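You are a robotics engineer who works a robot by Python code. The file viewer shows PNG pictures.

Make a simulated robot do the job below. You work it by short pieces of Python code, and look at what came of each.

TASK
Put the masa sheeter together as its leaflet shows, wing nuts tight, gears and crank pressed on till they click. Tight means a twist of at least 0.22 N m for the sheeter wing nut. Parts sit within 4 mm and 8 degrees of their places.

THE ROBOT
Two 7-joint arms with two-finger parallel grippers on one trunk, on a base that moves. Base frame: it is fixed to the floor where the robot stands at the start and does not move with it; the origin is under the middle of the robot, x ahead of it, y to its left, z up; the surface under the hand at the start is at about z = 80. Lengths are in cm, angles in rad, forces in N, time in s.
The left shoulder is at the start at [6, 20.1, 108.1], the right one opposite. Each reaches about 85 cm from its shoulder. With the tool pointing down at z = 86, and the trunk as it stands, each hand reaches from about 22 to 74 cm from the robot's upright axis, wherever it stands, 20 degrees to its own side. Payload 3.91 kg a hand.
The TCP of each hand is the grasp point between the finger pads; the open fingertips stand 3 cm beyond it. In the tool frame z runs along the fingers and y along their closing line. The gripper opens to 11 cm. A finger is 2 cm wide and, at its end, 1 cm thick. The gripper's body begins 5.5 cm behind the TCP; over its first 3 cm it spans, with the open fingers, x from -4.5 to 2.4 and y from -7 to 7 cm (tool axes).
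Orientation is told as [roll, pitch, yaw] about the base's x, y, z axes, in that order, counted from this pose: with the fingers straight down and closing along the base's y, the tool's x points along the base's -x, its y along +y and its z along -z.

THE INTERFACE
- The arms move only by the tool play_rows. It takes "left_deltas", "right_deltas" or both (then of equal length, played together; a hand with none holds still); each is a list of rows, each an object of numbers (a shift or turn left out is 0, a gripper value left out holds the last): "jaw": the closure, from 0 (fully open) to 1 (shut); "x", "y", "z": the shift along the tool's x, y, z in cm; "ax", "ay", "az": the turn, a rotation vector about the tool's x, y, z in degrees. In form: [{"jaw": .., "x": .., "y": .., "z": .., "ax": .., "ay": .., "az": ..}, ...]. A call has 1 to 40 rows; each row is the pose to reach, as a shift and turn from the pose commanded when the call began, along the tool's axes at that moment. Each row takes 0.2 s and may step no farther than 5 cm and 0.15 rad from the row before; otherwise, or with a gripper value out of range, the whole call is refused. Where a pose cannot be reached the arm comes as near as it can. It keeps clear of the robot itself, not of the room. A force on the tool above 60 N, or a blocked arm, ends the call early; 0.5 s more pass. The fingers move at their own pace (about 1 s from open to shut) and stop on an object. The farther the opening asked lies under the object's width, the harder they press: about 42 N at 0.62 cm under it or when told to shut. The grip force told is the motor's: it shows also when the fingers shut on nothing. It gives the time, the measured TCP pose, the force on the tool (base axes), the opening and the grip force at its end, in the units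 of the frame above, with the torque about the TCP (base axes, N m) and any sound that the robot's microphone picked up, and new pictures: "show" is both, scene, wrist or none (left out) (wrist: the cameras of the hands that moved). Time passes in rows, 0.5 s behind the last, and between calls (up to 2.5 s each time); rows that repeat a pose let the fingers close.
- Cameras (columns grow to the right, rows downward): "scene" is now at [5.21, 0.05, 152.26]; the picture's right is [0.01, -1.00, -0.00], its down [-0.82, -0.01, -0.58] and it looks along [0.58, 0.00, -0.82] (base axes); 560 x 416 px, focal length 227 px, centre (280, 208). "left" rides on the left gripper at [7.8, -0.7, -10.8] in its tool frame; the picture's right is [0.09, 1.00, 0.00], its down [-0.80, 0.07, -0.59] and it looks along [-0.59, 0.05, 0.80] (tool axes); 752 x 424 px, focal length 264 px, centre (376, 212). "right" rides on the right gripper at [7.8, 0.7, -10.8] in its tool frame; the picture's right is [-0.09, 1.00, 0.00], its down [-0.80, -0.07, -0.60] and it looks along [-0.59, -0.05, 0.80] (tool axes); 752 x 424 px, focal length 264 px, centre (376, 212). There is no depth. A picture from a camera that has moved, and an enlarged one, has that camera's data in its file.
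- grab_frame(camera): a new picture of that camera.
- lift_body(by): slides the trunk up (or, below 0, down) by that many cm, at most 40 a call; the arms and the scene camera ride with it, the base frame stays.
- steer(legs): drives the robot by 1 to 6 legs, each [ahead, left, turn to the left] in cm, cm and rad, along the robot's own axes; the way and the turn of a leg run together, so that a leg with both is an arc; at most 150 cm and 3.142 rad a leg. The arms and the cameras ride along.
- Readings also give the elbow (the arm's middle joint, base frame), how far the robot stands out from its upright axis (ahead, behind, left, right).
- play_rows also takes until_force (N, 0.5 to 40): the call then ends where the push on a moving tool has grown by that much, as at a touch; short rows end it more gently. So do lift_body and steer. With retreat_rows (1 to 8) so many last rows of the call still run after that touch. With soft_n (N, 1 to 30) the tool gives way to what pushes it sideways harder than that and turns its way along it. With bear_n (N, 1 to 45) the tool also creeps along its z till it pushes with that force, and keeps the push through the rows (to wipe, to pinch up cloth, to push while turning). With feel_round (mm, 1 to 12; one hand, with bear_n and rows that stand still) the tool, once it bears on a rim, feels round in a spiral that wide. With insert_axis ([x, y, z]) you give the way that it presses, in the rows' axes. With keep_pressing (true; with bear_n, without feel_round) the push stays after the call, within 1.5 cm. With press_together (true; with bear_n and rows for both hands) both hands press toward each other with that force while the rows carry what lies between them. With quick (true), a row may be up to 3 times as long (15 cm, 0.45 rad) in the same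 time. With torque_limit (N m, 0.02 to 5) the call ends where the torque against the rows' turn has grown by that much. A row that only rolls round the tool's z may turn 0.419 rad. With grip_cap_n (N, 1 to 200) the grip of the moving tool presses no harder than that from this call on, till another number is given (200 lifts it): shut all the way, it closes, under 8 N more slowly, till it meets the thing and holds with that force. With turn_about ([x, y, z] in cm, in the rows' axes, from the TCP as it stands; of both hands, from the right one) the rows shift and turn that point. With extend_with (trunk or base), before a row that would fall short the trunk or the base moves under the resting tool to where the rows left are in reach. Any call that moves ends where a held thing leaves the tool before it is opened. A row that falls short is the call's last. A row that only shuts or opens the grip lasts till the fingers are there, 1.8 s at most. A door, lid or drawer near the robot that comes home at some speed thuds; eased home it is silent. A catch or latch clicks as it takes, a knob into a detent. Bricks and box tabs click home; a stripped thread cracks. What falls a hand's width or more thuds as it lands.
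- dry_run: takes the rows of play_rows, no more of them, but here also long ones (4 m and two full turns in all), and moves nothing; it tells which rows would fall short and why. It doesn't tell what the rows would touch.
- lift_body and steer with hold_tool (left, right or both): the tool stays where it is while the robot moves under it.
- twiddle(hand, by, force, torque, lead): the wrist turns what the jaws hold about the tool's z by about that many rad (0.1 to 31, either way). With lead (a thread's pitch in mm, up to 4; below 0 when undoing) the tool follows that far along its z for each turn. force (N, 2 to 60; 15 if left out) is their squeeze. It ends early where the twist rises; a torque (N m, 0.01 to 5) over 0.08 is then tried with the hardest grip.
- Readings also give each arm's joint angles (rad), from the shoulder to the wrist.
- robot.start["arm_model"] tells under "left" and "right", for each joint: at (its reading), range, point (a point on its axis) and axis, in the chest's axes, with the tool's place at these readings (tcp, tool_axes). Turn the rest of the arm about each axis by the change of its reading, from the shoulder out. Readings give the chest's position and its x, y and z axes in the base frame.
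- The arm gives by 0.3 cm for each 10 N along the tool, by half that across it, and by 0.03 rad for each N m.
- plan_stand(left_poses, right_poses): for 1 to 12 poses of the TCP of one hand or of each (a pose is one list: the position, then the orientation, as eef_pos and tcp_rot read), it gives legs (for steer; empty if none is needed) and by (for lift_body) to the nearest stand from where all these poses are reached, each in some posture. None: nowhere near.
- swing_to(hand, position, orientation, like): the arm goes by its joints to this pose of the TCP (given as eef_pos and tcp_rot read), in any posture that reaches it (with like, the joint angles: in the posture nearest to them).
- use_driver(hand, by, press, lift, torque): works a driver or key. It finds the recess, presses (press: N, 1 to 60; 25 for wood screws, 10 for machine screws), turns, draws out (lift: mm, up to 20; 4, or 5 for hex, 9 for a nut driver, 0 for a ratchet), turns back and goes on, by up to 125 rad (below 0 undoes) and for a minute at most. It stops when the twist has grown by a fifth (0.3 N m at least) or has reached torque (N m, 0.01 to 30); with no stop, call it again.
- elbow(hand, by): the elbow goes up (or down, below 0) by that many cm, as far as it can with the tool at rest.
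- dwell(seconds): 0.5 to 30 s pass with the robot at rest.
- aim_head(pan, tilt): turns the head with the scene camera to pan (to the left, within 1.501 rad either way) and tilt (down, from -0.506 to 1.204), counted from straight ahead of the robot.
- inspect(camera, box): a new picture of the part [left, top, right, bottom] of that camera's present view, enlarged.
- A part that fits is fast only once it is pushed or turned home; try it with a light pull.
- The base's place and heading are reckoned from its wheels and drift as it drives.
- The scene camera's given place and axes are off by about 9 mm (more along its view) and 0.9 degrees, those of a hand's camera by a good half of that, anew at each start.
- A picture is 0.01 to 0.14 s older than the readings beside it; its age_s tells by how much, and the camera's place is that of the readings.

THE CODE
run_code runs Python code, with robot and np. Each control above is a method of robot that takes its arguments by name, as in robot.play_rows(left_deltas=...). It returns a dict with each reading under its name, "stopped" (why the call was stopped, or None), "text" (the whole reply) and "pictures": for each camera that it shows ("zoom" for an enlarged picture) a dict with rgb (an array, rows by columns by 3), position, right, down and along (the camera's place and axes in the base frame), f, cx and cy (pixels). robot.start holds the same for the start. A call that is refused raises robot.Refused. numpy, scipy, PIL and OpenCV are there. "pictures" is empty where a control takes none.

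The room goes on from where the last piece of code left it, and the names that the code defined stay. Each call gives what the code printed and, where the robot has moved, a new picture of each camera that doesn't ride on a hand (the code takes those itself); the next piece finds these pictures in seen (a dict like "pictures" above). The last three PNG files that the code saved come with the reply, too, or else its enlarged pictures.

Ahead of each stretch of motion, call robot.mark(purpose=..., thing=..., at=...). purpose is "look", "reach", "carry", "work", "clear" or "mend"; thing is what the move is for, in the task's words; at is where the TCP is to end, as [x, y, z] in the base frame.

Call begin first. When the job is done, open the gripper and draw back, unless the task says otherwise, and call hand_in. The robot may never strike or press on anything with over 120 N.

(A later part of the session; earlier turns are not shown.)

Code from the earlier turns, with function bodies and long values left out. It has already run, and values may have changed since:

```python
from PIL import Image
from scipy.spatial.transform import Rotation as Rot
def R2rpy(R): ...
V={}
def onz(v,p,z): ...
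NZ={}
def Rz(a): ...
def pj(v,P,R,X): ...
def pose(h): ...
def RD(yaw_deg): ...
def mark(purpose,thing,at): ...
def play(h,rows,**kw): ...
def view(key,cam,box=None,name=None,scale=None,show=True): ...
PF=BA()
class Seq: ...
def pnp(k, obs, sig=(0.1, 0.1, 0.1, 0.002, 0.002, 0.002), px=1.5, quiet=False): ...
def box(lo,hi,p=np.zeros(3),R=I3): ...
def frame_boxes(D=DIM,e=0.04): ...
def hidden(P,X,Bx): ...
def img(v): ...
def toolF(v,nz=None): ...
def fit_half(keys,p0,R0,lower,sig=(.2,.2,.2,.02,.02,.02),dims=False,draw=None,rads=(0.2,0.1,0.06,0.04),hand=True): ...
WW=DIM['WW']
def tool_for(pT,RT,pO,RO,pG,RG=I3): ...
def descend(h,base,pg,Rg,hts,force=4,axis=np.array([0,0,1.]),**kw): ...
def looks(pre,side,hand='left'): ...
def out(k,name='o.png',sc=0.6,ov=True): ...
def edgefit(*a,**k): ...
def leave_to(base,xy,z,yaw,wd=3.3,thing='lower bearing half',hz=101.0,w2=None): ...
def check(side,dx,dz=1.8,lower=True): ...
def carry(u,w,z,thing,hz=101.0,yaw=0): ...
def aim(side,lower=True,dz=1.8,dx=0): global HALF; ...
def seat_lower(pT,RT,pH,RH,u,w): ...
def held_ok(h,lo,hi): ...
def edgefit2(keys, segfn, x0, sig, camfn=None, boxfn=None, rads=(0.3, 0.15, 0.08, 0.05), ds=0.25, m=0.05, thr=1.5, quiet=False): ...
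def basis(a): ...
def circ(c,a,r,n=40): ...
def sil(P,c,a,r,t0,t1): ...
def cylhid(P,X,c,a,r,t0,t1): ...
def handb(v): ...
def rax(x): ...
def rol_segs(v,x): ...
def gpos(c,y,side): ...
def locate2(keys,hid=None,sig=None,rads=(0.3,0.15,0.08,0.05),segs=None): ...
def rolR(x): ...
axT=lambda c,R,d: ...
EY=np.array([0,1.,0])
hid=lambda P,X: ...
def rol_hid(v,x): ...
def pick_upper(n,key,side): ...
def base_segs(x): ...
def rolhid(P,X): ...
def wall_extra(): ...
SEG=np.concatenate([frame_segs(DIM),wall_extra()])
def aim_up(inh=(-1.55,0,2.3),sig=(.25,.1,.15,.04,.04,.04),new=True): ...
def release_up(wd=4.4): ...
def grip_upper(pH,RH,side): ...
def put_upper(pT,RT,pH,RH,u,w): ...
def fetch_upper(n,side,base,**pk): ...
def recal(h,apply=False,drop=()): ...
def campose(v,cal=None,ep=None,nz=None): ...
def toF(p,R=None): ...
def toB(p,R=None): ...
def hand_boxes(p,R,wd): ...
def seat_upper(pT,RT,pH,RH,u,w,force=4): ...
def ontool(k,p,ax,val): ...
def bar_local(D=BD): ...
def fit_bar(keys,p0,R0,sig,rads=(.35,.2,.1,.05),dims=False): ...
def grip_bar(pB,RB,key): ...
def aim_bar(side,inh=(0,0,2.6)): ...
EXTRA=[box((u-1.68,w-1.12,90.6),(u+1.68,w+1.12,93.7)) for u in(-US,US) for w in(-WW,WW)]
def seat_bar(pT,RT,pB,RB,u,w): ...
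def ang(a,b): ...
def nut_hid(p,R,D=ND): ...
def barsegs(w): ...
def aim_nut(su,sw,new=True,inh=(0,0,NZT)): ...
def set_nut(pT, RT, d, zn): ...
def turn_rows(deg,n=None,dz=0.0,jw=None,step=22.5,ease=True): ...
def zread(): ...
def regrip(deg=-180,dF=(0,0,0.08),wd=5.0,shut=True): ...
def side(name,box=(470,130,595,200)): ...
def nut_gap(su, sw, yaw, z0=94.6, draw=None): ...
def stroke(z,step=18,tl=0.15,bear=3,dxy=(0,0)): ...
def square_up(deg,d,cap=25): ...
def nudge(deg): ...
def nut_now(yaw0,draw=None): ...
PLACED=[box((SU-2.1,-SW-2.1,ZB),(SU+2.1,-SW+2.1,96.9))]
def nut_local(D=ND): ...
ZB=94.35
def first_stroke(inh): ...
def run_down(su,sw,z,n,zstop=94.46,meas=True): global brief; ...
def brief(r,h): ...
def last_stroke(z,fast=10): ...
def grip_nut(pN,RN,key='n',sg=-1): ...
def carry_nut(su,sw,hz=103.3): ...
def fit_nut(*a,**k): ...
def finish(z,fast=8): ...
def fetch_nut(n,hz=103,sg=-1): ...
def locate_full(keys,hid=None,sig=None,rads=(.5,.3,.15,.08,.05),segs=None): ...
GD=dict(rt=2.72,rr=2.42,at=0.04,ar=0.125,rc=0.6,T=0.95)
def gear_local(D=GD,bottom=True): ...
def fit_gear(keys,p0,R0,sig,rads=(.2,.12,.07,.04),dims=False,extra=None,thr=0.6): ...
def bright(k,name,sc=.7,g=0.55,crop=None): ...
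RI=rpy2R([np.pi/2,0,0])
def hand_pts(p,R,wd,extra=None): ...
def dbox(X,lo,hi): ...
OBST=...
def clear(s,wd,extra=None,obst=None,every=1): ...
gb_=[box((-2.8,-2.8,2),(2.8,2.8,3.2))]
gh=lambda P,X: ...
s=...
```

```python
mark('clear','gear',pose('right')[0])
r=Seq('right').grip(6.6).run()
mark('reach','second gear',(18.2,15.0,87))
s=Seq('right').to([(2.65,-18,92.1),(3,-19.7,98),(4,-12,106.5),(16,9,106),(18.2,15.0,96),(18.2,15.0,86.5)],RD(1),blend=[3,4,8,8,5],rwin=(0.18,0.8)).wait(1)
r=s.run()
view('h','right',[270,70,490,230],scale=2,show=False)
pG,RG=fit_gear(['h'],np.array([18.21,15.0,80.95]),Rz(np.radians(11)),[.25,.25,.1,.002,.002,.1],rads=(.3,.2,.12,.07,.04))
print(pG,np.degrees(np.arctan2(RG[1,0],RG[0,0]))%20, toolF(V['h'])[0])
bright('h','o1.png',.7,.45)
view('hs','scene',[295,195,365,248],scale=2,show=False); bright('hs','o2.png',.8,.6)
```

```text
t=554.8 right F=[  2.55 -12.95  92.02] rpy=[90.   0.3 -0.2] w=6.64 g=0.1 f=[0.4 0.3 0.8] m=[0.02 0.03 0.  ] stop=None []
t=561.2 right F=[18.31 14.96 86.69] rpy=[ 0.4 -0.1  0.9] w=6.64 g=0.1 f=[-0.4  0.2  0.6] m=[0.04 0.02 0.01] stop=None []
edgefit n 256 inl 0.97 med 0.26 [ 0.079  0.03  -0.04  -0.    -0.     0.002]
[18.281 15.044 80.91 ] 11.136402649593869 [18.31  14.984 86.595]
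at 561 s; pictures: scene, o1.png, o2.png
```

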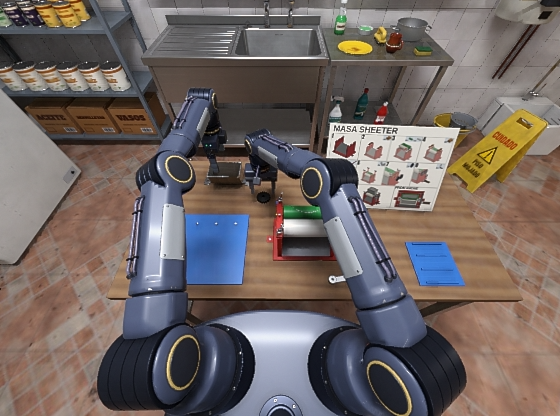

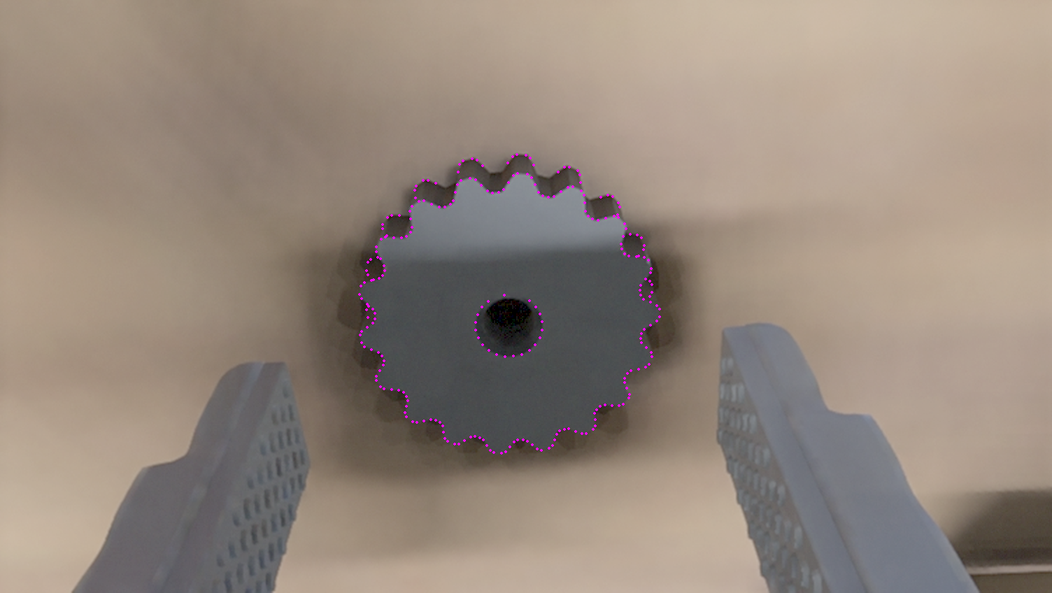

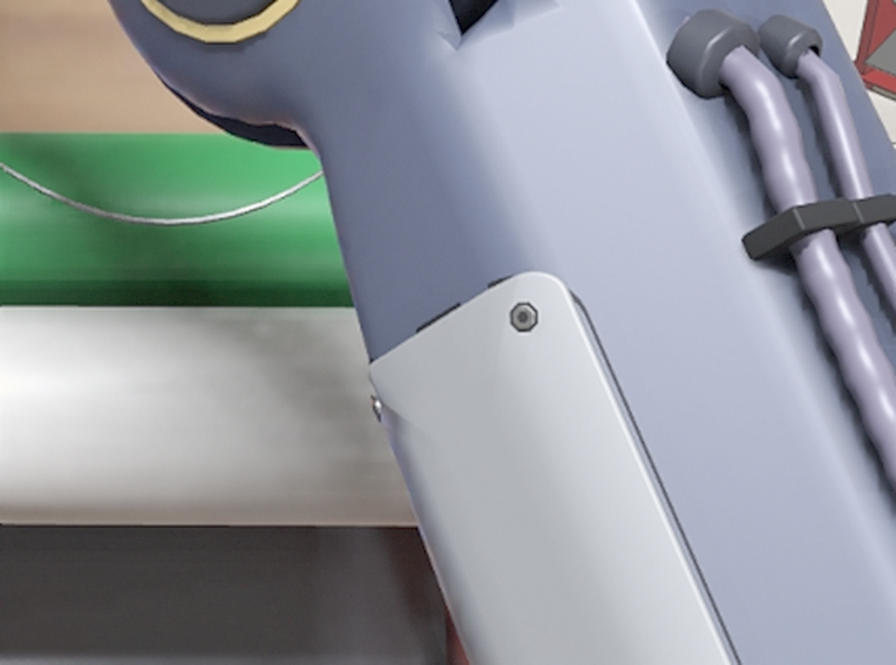

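```python
pT,RT=toolF(V['h'])
tg=np.array([pG[0],pG[1],pG[2]+2.18])
mark('reach','second gear',tg)
r=Seq('right',(pT,RT)).to([tg],RD(1.1),n=5).wait(1).grip(4.6).grip(3.8).run(grip_cap_n=40)
held_ok('right',4.8,5.1)
view('h1','right',[256,70,496,270],scale=1.5,show=False); bright('h1','o1.png',0.6,0.5)
p,R=pose('right')
tg=np.array([-2.61,-16.9,92.1])
s=Seq('right').to([(p[0],p[1],95),(15,9,106),(0,-12,106.5),(-2.61,-21,97.5),tg],RI,blend=[5,8,8,3],rwin=(0.25,0.92)).wait(1)
clear(s,5,gb_,every=1); s.dry()
```

```text
t=563.9 right F=[18.26 15.   83.24] rpy=[-0.3  0.3  1.3] w=4.97 g=42.1 f=[-0.1  0.   0.3] m=[ 0.   -0.02  0.  ] stop=None []
0 [18.3 15.  83.5] [-0.  0.  1.] leaf 15.7 table 0.3 {'sheeter': 2.4, 'shafts': 19.9, 'crank': 28.2, 'gear': 20.6}
1 [18.3 15.  84.4] [-0.  0.  1.] leaf 15.7 table 1.2 {'sheeter': 2.4, 'shafts': 19.9, 'crank': 28.4, 'gear': 20.6}
2 [18.3 15.  85.8] [-0.  0.  1.] leaf 15.8 table 2.6 {'sheeter': 2.4, 'shafts': 19.9, 'crank': 28.7, 'gear': 20.6}
3 [18.3 15.  87.8] [-0.  0.  1.] leaf 15.8 table 4.6 {'sheeter': 2.4, 'shafts': 19.9, 'crank': 29.3, 'gear': 20.6}
4 [18.3 15.  90.4] [-0.  0.  1.] leaf 15.9 table 7.2 {'sheeter': 3.4, 'shafts': 19.9, 'crank': 30.2, 'gear': 20.6}
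5 [18.1 14.7 93.5] [-0.  0.  1.] leaf 15.8 table 10.3 {'sheeter': 5.9, 'shafts': 20.0, 'crank': 31.3, 'gear': 20.7}
6 [17.6 13.8 96.9] [0. 0. 1.] leaf 15.4 table 13.7 {'sheeter': 6.9, 'shafts': 19.9, 'crank': 32.2, 'gear': 20.5}
7 [ 16.8  12.2 100. ] [2. 0. 1.] leaf 14.6 table 16.7 {'sheeter': 6.0, 'shafts': 19.5, 'crank': 31.9, 'gear': 20.1}
8 [ 15.7  10.3 102.8] [6. 0. 1.] leaf 13.8 table 19.4 {'sheeter': 5.4, 'shafts': 18.9, 'crank': 31.1, 'gear': 19.4}
9 [ 14.1   7.8 104.8] [12.  0.  1.] leaf 13.2 table 21.1 {'sheeter': 5.3, 'shafts': 17.0, 'crank': 29.7, 'gear': 17.7}
10 [ 12.1   5.  105.9] [19.  0.  1.] leaf 13.2 table 21.8 {'sheeter': 5.1, 'shafts': 14.7, 'crank': 27.7, 'gear': 15.3}
11 [ 10.1   2.1 106.2] [26. -0.  1.] leaf 13.9 table 21.9 {'sheeter': 5.0, 'shafts': 12.1, 'crank': 25.4, 'gear': 12.8}
12 [  8.   -0.8 106.2] [33. -0.  1.] leaf 15.0 table 21.7 {'sheeter': 4.7, 'shafts': 9.8, 'crank': 23.1, 'gear': 10.4}
13 [  5.9  -3.7 106.3] [40. -0.  1.] leaf 16.2 table 21.7 {'sheeter': 4.7, 'shafts': 8.2, 'crank': 21.2, 'gear': 8.6}
14 [  3.9  -6.6 106.3] [48. -0.  1.] leaf 17.3 table 21.7 {'sheeter': 4.7, 'shafts': 7.1, 'crank': 19.7, 'gear': 7.4}
15 [  1.9  -9.6 105.9] [55. -0.  1.] leaf 18.2 table 21.3 {'sheeter': 4.3, 'shafts': 6.4, 'crank': 18.2, 'gear': 6.4}
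16 [  0.3 -12.6 104.8] [62. -0.  0.] leaf 18.5 table 20.3 {'sheeter': 3.6, 'shafts': 5.4, 'crank': 16.5, 'gear': 5.4}
17 [ -0.9 -15.4 103. ] [69. -0.  0.] leaf 18.1 table 18.4 {'sheeter': 4.1, 'shafts': 3.9, 'crank': 14.4, 'gear': 4.5}
18 [ -1.7 -17.9 100.6] [76. -0.  0.] leaf 17.1 table 15.1 {'sheeter': 5.3, 'shafts': 3.6, 'crank': 12.3, 'gear': 4.8}
19 [ -2.3 -19.8  98.2] [82. -0.  0.] leaf 16.1 table 12.0 {'sheeter': 6.7, 'shafts': 4.5, 'crank': 10.3, 'gear': 5.8}
20 [ -2.6 -19.6  95.8] [87. -0.  0.] leaf 14.9 table 9.1 {'sheeter': 6.3, 'shafts': 4.0, 'crank': 8.5, 'gear': 5.3}
21 [ -2.6 -18.5  94.2] [89. -0.  0.] leaf 14.0 table 7.2 {'sheeter': 5.2, 'shafts': 2.7, 'crank': 7.7, 'gear': 4.0}
22 [ -2.6 -17.6  93. ] [90.  0.  0.] leaf 13.5 table 6.0 {'sheeter': 4.4, 'shafts': 1.9, 'crank': 7.2, 'gear': 3.2}
23 [ -2.6 -17.1  92.3] [90.  0.  0.] leaf 13.2 table 5.3 {'sheeter': 3.9, 'shafts': 1.4, 'crank': 6.9, 'gear': 2.7}
24 [ -2.6 -16.9  92.1] [90.  0.  0.] leaf 13.1 table 5.1 {'sheeter': 3.7, 'shafts': 1.2, 'crank': 6.9, 'gear': 2.5}
25 [ -2.6 -16.9  92.1] [90.  0.  0.] leaf 13.1 table 5.1 {'sheeter': 3.7, 'shafts': 1.2, 'crank': 6.9, 'gear': 2.5}
26 every row is in reach
at 564 s; pictures: scene, o1.png
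```

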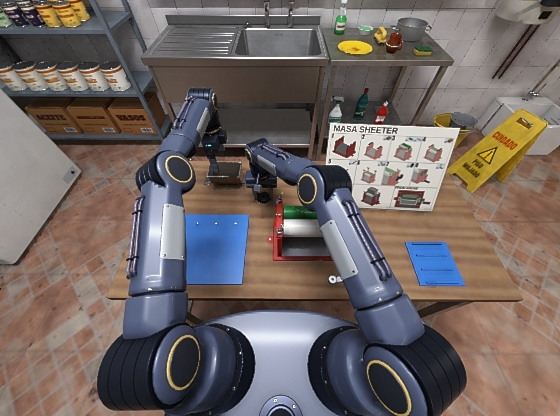

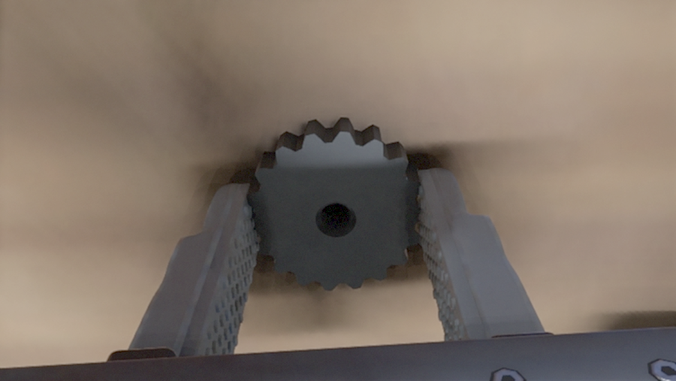

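```python
mark('carry','second gear',tg)
r=s.run()
held_ok('right',4.8,5.1)
view('i','right',[0,0,752,424],scale=2,show=False)
view('ia','right',[250,0,500,141],scale=2,show=False)
view('ib','right',[270,115,480,233],scale=2,show=False)
view('is','scene',[325,207,369,240],scale=2,show=False)
bright('i','o1.png',.9,.7); bright('is','o2.png',1,.6)
pT,RT=toolF(V['ib']); print(pT,np.degrees(R2rpy(RT)))
pg_,Rg_=fit_gear(['ib'],pT+RT[:,2]*2.1,RT@np.diag([1,-1,-1.])@Rz(np.radians(10)),[.15,.1,.1,.01,.01,.05],dims=False)
gT=RT.T@(pg_-pT); gR=RT.T@Rg_; print('gear outer face in tool',gT,np.degrees(Rot.from_matrix(gR@np.diag([1,-1,-1.])).as_rotvec()))
bright('ib','o3.png',.7,.45)
```

```text
t=569.8 right F=[ -2.79 -16.81  91.81] rpy=[90.1 -0.3 -0.2] w=4.97 g=42.1 f=[-0.5  0.5  0. ] m=[-0.04  0.02 -0.01] stop=None []
[ -2.707 -16.82   91.79 ] [89.961 -0.275 -0.049]
edgefit n 204 inl 0.97 med 0.51 [-0.042  0.01  -0.114 -0.009 -0.003 -0.001]
gear outer face in tool [-0.043 -0.003  2.214] [-0.507  0.214 -9.954]
at 570 s; pictures: scene, o1.png, o2.png, o3.png
```

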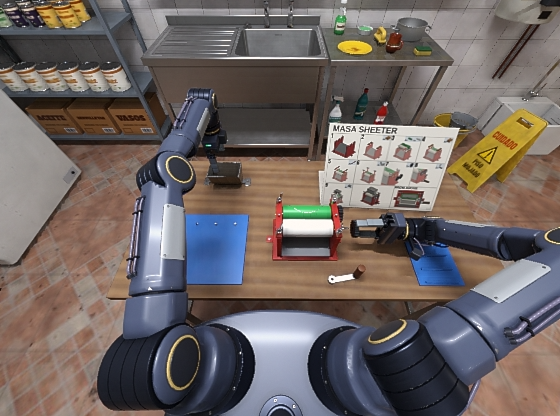

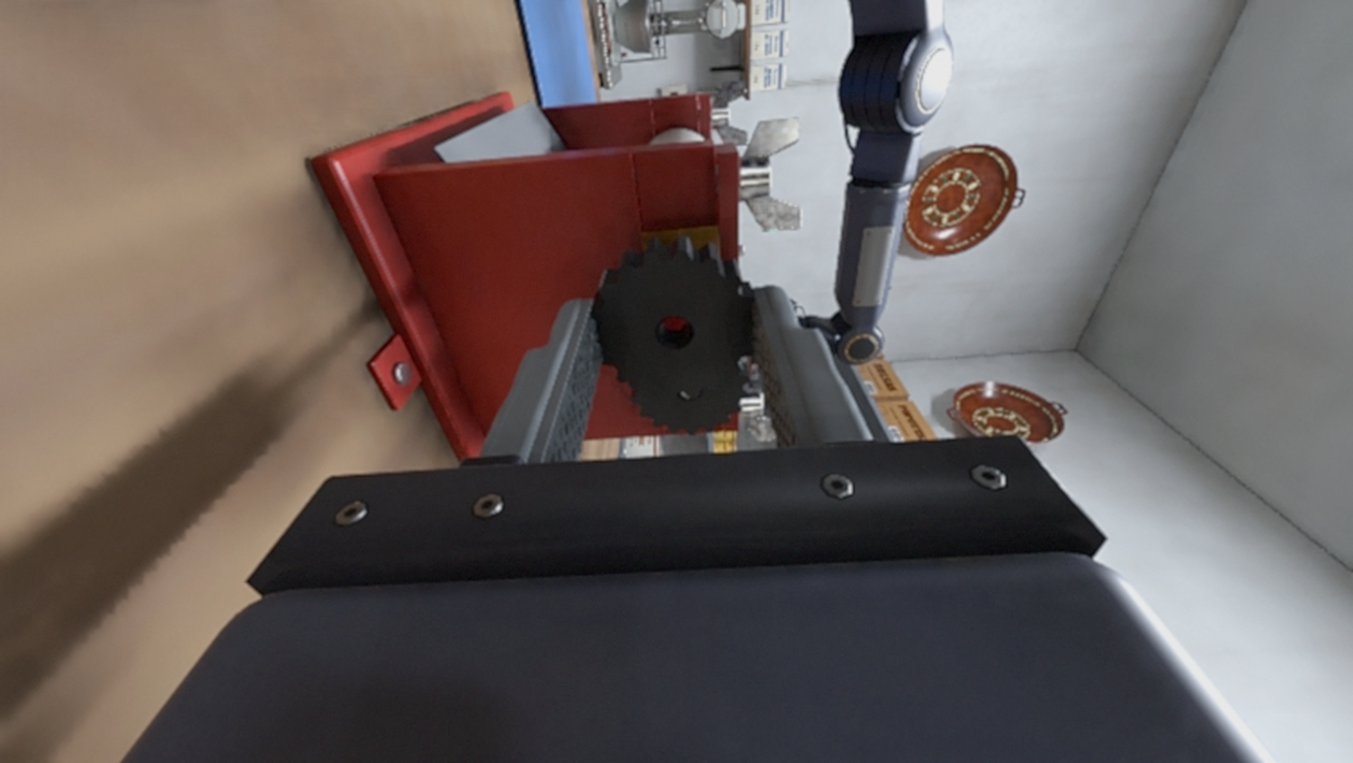

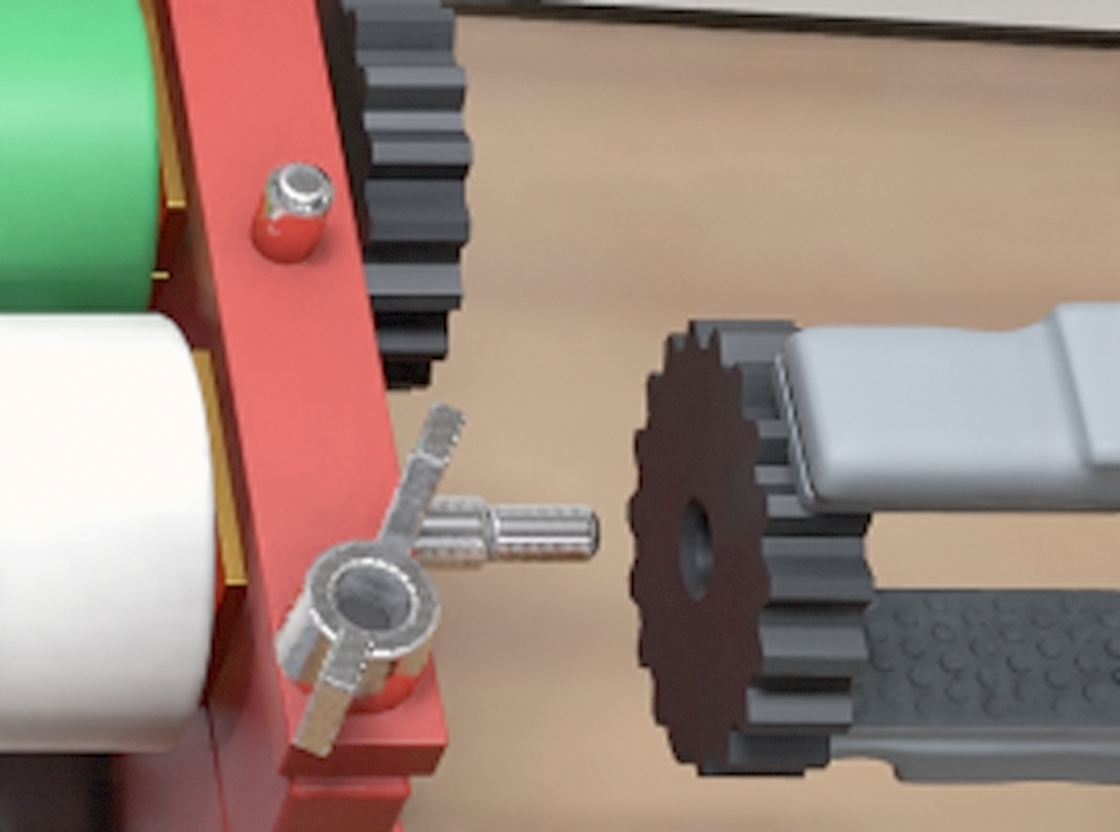

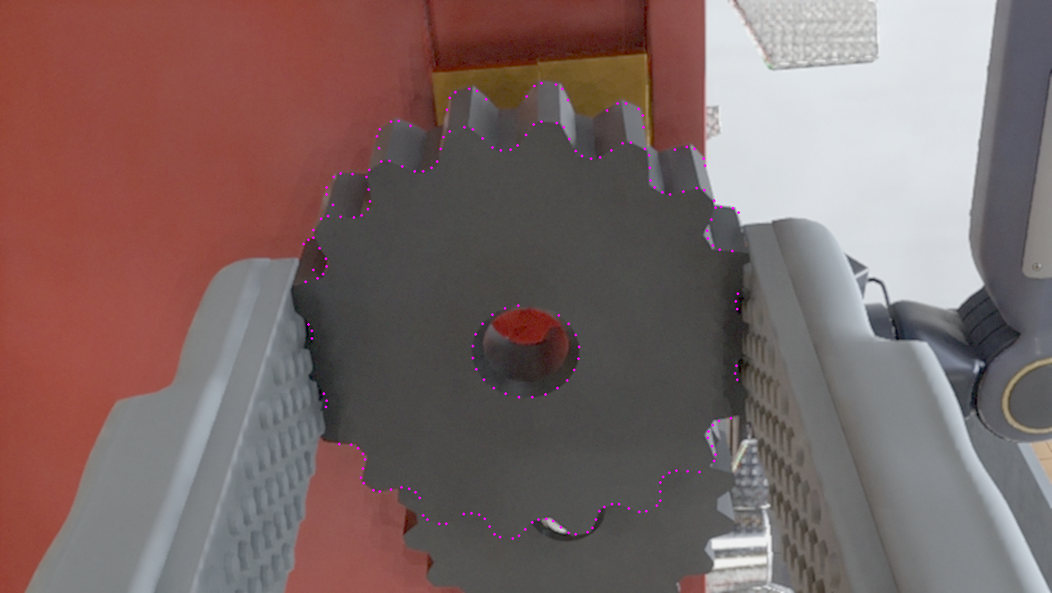

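```python
gh=lambda P,X: cylhid(P,X,pT+RT[:,2]*2.2,RT[:,2],2.9,-.1,1.2)|cylhid(P,X,np.array([2.61,-11.1,92.08]),EY,2.9,0,1.3)
view('ic','right',[150,30,450,199],scale=2,show=False)
p2,R2=locate_full(['i','ia','ic'],hid=gh,sig=[.15,.06,.2]+[.002]*3,rads=(.35,.2,.1,.05))
print('inner hole (hand cam)',p2+R2@(gT+[0,0,1.1]))
zh=(p2+R2@(gT+[0,0,1.1]))[2]
print('scene: tip',onz('is',(598,532),92.1),'hole',onz('is',(695,549),zh))
bright('ic','o1.png',.8,.6)
# first gear's phase
view('id','right',[330,190,440,252],scale=2,show=False)
Rg1=RI@np.diag([1,-1,-1.])
held=lambda P,X: cylhid(P,X,p2+R2[:,2]*2.2,R2[:,2],2.85,-.1,1.2)
for ph in(-6,0,6):
    V['id'].pop('ov',None)
    a,b=fit_gear(['id'],np.array([2.61,-11.05,92.08]),Rg1@Rz(np.radians(ph)),[.05,.05,.1,.002,.002,.1],extra=held)
    print(a,np.degrees(np.arctan2(b[2,0],-b[0,0])))
bright('id','o2.png',.6,.45)
b=R2@gR; print('held gear tooth elev',np.degrees(np.arctan2(b[2,0],-b[0,0])))
```

```text
edgefit n 714 inl 0.87 med 0.68 [ 0.16   0.126  0.035  0.001 -0.     0.003]
tool [ -2.578 -16.671  91.838] [90.02 -0.29  0.11] reading [ -2.787 -16.808  91.81 ]
inner hole (hand cam) [ -2.541 -13.357  91.837]
scene: tip [ -2.626 -12.443  92.1  ] hole [ -2.703 -13.657  91.837]
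edgefit n 69 inl 0.86 med 0.87 [-0.025 -0.092 -0.06   0.    -0.    -0.006]
[  2.645 -10.99   92.169] 6.352089764499174
edgefit n 69 inl 0.91 med 0.72 [ 0.013  0.078 -0.07   0.     0.     0.029]
[  2.597 -10.98   92.002] -1.6542809176258502
edgefit n 61 inl 0.9 med 0.92 [ 0.    -0.001  0.032  0.    -0.     0.016]
[  2.61  -11.082  92.081] -6.928506786777538
held gear tooth elev -10.246253908393411
at 570 s; pictures: o1.png, o2.png
```

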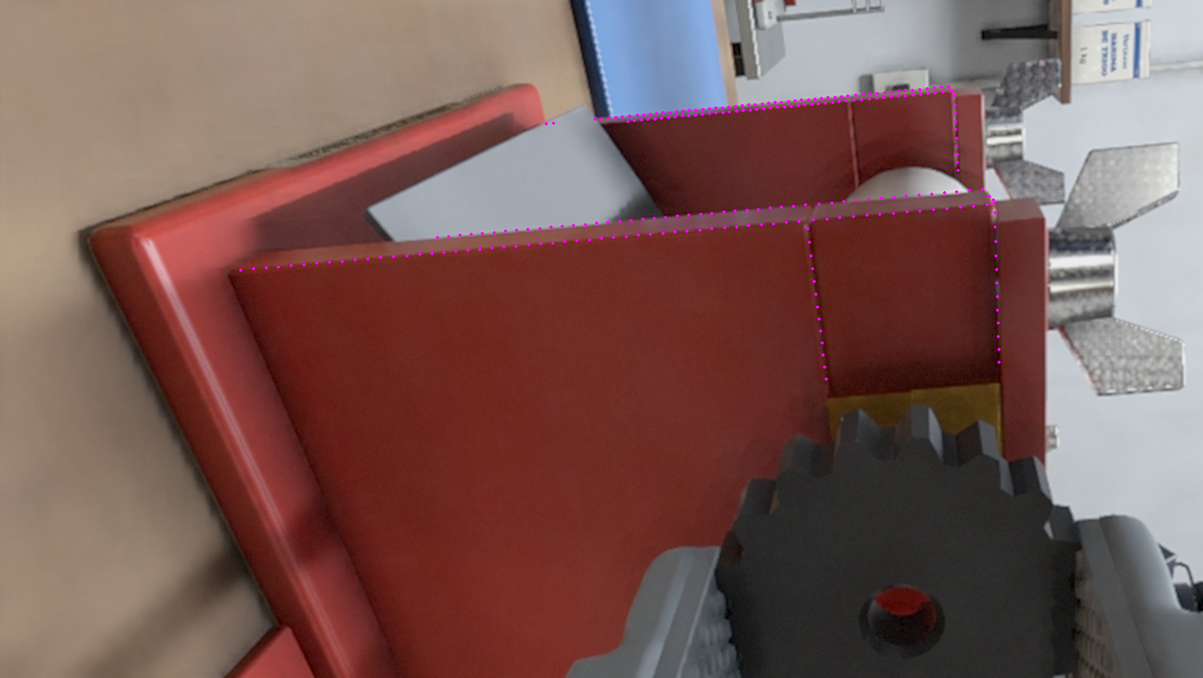

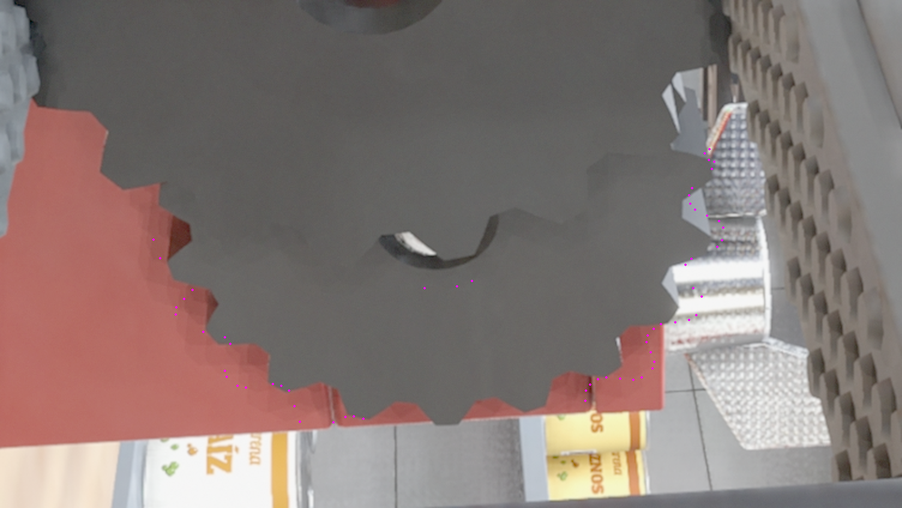

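```python
key=('right',V['i']['t'])
def joint(keys,skeys,gT,gR,segs,hidfn,x0=np.zeros(6),sig=(.2,.2,.2,.002,.002,.002),local=None,rads=(.3,.15,.08,.05),objhid=None):
    # hand camera sees the frame, scene camera sees the held part; one pose of the hand for both
    v0=V[keys[0]]; key=(v0['cam'],v0['t']); loc=gear_local() if local is None else local
    ex=[b for b in EXTRA if b[1][0]-b[0][0]<5]+[box((-6.74,w-.86,93.7),(6.74,w+.86,ZB-.04)) for w in(-WW,WW)]+PLACED
    S=np.concatenate([SEG]+segs)
    for k in keys+skeys: V[k].pop('ov',None)
    def ob(x): p,R=toolF(v0,{key:x}); return p+R@gT,R@gR
    def sf(v,x):
        if v['cam']!='scene': return S
        p,R=ob(x); return loc@R.T+p
    def bx(v,x):
        hb=hand_boxes(*toolF(v0,{key:x}),v0['rd'][v0['cam']+'_gripper_width']); p,R=ob(x)
        oh=objhid(p,R) if objhid else (lambda P,X: cylhid(P,X,p,R[:,2],2.9 if v['cam']!='scene' else GD['rr']+.1,-GD['T']+.03,-.03))
        if v['cam']=='scene': return lambda P,X: hidden(P,X,hb)|oh(P,X)
        return lambda P,X: hidden(P,X,frame_boxes()+ex+hb)|rolhid(P,X)|oh(P,X)|hidfn(P,X)
    x=edgefit2(keys+skeys,sf,x0,sig,lambda v,x:campose(v,nz={**NZ,key:x}),bx,rads=rads,m=.05,ds=.15,thr=1.0); NZ[key]=x
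    return toolF(v0)
sk=('scene',V['is']['t']); NZ[sk]=NZ[('scene',V['g2s']['t'])].copy()
pnp('is',[('is',np.array([-2.612,-12.43,92.1]),(598,532))],sig=(.1,.1,.1,.001,.001,.001))
g1s=gear_local(bottom=False)@Rg1.T+np.array([2.6,-11.05,92.08])
p2,R2=joint(['i','ic','id'],['is'],gT,gR,[g1s],lambda P,X: cylhid(P,X,np.array([2.6,-11.0,92.08]),EY,2.8,0,1.1),x0=np.array([.1,-.12,.03,0,0,0]))
print(p2,np.degrees(R2rpy(R2)),'inner hole',p2+R2@(gT+[0,0,1.1]))
bright('is','o1.png',.8,.6); bright('id','o2.png',.6,.45); bright('ic','o3.png',.7,.6)
```

```text
pnp [0.008 0.009 0.002] [ 0.05  -0.054  0.048] res [-0. -0.]
edgefit n 917 inl 0.8 med 0.94 [ 0.057 -0.222  0.084 -0.    -0.     0.001]
[ -2.66  -17.035  91.873] [89.94  -0.294  0.005] inner hole [ -2.618 -13.721  91.867]
at 570 s; pictures: o1.png, o2.png, o3.png
```

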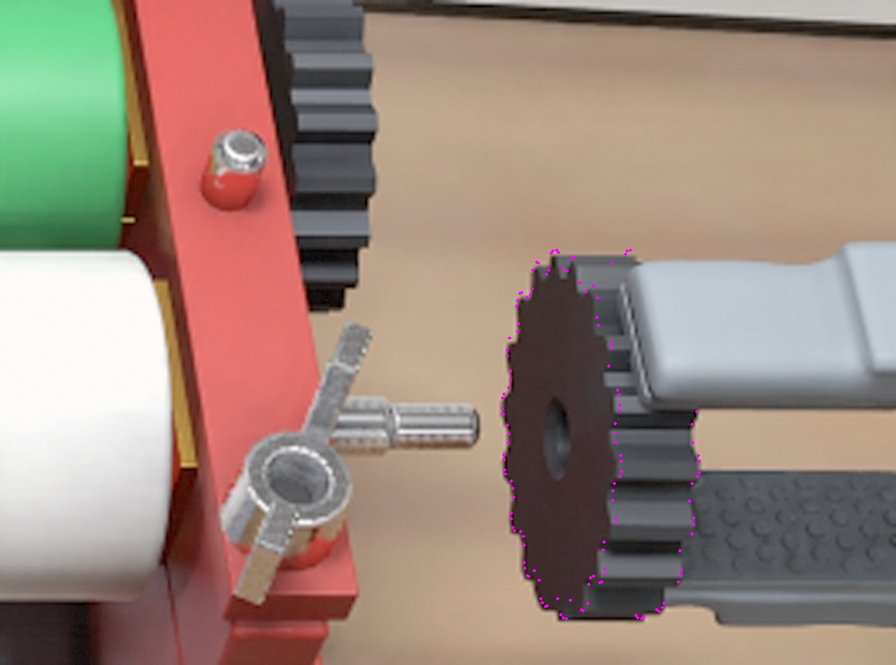

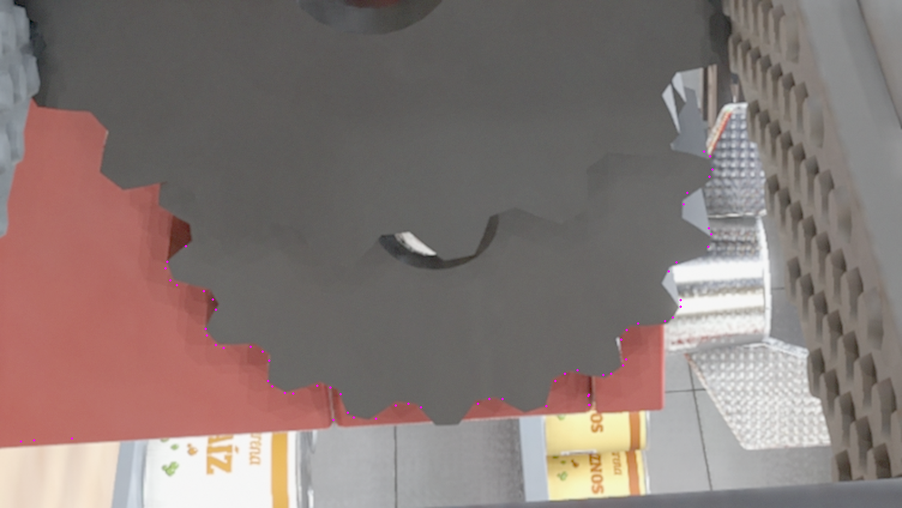

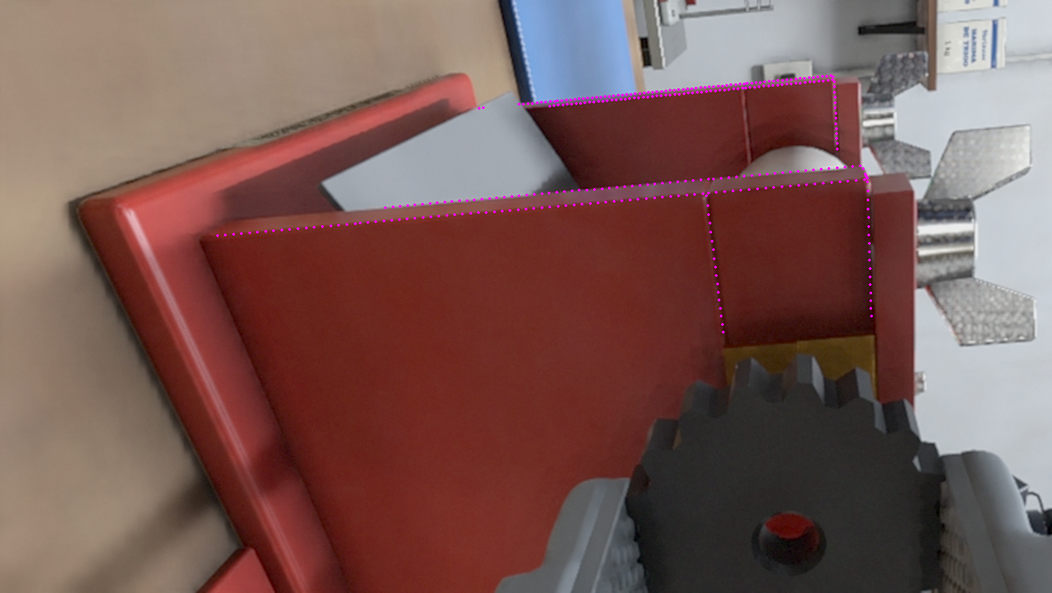

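```python
base=(np.array([-2.69,-17.0,91.86]),R2)
pgoal=np.array([-2.655,-17.0,92.10])
mark('work','second gear',pgoal+[0,4,0])
s=Seq('right',base)
hts=[0.25,0.6,1.0,1.4,1.8,2.15,2.45,2.7]+list(np.arange(2.95,4.85,0.2))
s.seq=[(pgoal+EY*h+(base[0]-pgoal)*(0.4 if i==0 else 0),R2) for i,h in enumerate(hts)]; s.j=[None]*len(hts)
r=s.run(until_force=22)
view('j3u','scene',[325,207,369,240],scale=2,show=False); bright('j3u','o1.png',.8,.6)
view('j3b','right',[270,120,480,262],scale=2,show=False); bright('j3b','o2.png',.7,.45)
```

```text
t=573.7 right F=[ -2.59 -12.94  92.02] rpy=[90.  -0.3 -0.2] w=4.97 g=42.0 f=[ -2.  -19.2   3.1] m=[ 0.03 -0.02  0.11] stop=None ['heard: snap']
at 574 s; pictures: scene, o1.png, o2.png
```

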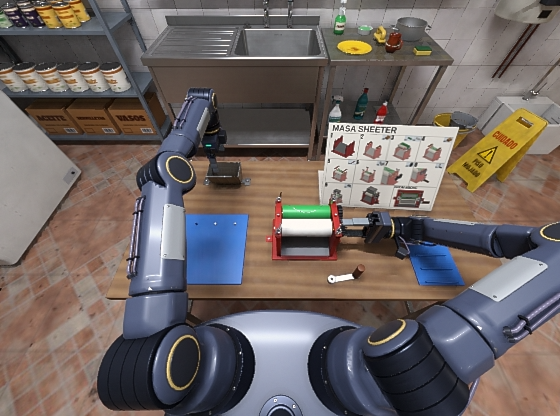

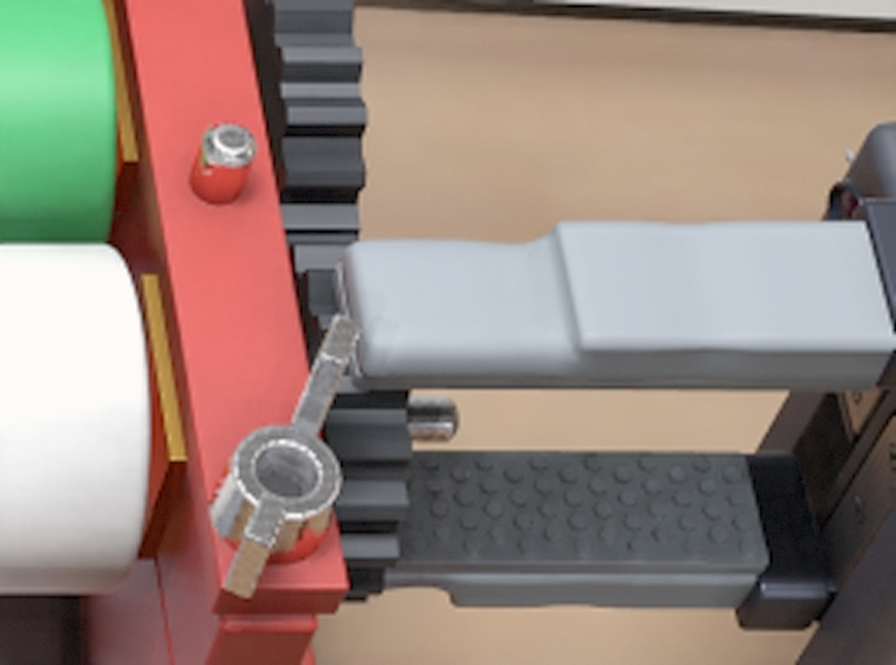

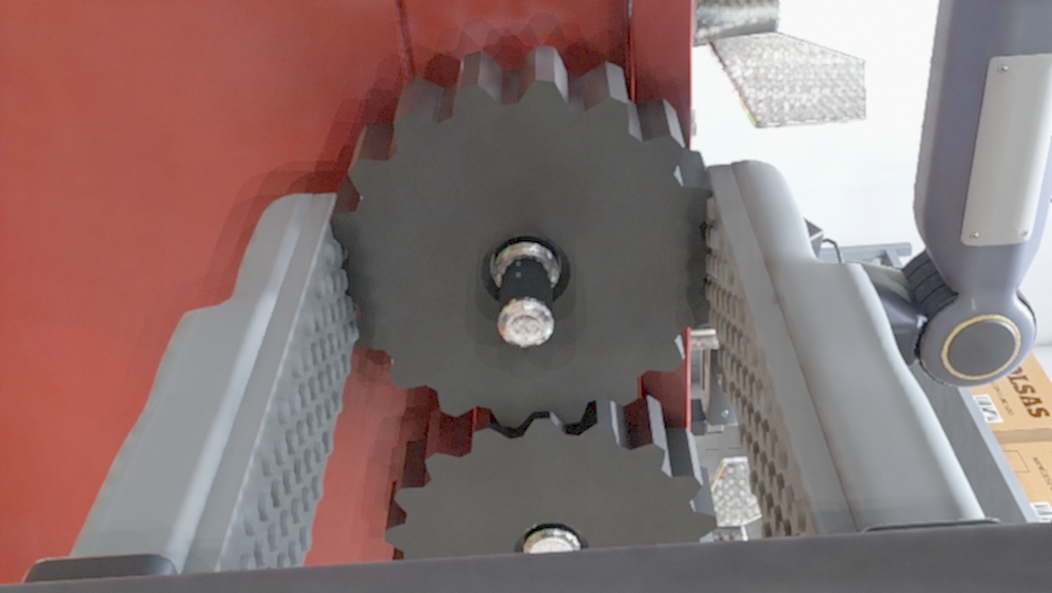

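```python
mark('work','second gear',(-2.62,-13.3,92.1))
r=play('right',[dict(z=-0.4),dict(z=-0.85),dict(z=-1.2),dict(z=-1.2),dict(z=-1.2)])
view('j4b','right',[270,120,480,262],scale=2,show=False); bright('j4b','o1.png',.6,.45)
view('k_s','scene',[318,255,378,300],scale=2,show=False); out('k_s','o2.png',1)
print({k:np.round(v,2) for k,v in PF.items() if 'cr' in k or 'hub' in k or 'han' in k})
```

```text
t=574.8 right F=[ -2.64 -13.26  92.14] rpy=[90.  -0.3  0. ] w=4.97 g=41.1 f=[-0.5  1.7  2.1] m=[-0.11 -0.02 -0.04] stop=None []
{'crank': array([-14.56,  -7.96,  81.42])}
at 575 s; pictures: scene, o1.png, o2.png
```

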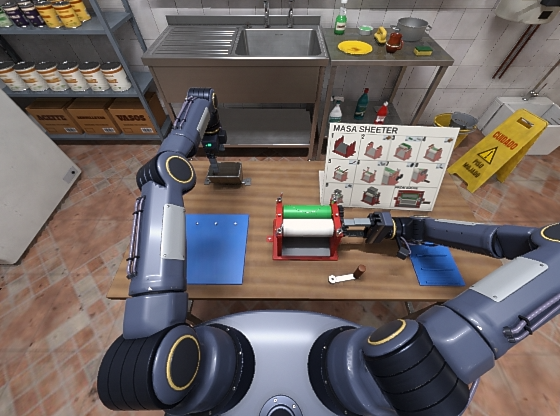

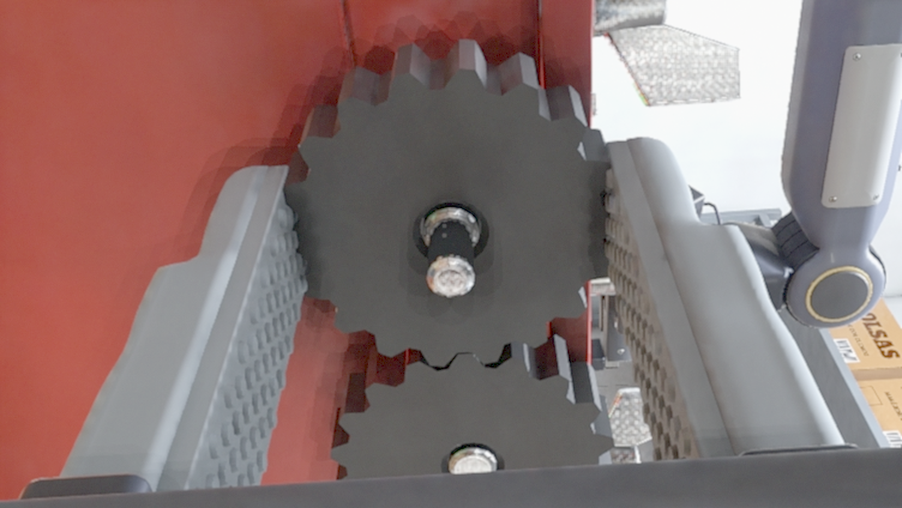

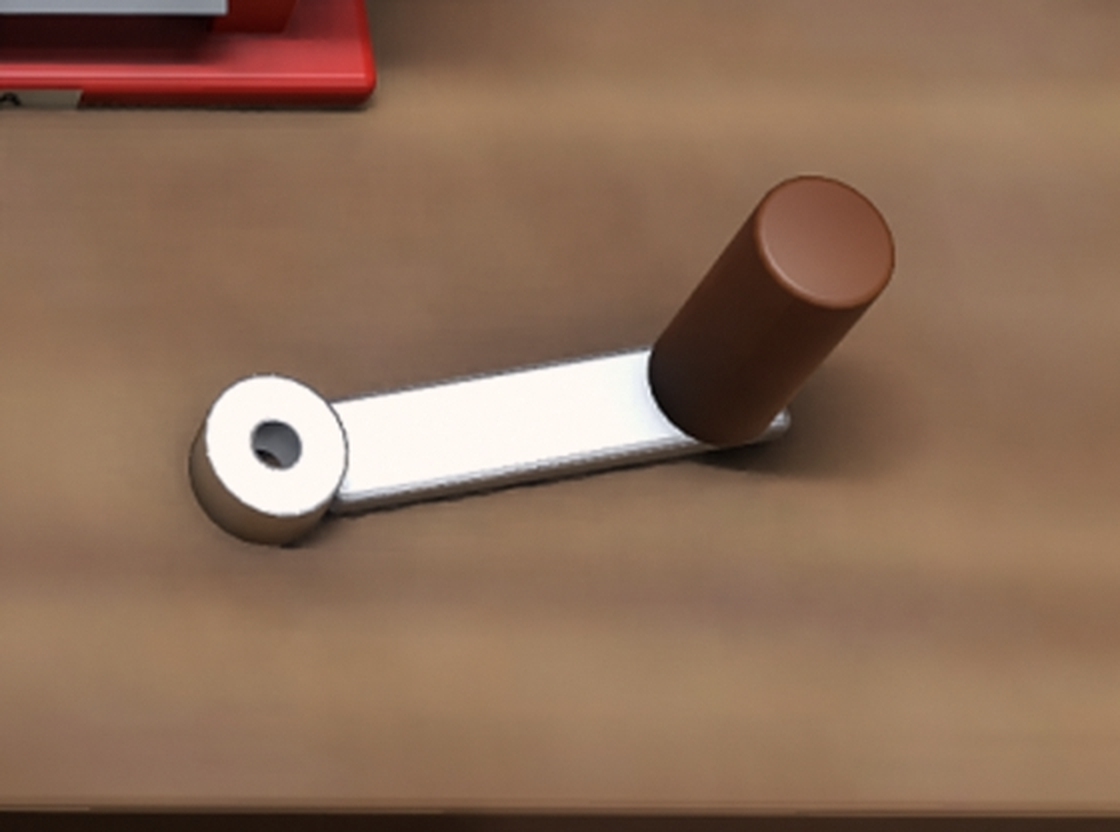

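```python
r=play('right',[dict(z=-0.2),dict(z=-0.2),dict(z=-0.2)])
for i,n in enumerate(['l_cr.png','cc.png']):
    im=Image.open(n); print(im.size); im.save(f'o{i+1}.png')
# which stored views show the crank?
C=np.array([-14,-11.5,81.5])
for k,v in V.items():
    try:
        P,R=campose(v); d=(C-P)@R[:,2]; q=pj(v,P,R,C)
        if d>3 and 0<q[0]<v['im'].width and 0<q[1]<v['im'].height and v['f']/d>18: print(k,v['cam'],v.get('t'),P.round(0),round(v['f']/d),q.round(0))
    except Exception as e: pass
```

```text
t=575.5 right F=[ -2.68 -13.38  92.17] rpy=[89.8 -0.2 -0.1] w=4.97 g=41.6 f=[-0.7  3.6 -0.2] m=[-0.06 -0.   -0.01] stop=None []
(1128, 636)
(1504, 848)
s_fr scene 0.0 [-49.  27. 151.] 33 [1038.  749.]
l_fr left 0.0 [-14.  34. 124.] 27 [199.   7.]
r_fr right 0.0 [-27.   3. 132.] 22 [230. 109.]
l_cr left 0.0 [-14.  34. 124.] 53 [622. 293.]
s2 scene 2.1 [-38.   8. 151.] 22 [897. 742.]
g2t scene 548.2 [-38.   8. 151.] 28 [892. 790.]
k_s scene 574.8 [-38.   8. 151.] 60 [480. 408.]
at 576 s; pictures: scene, o1.png, o2.png
```

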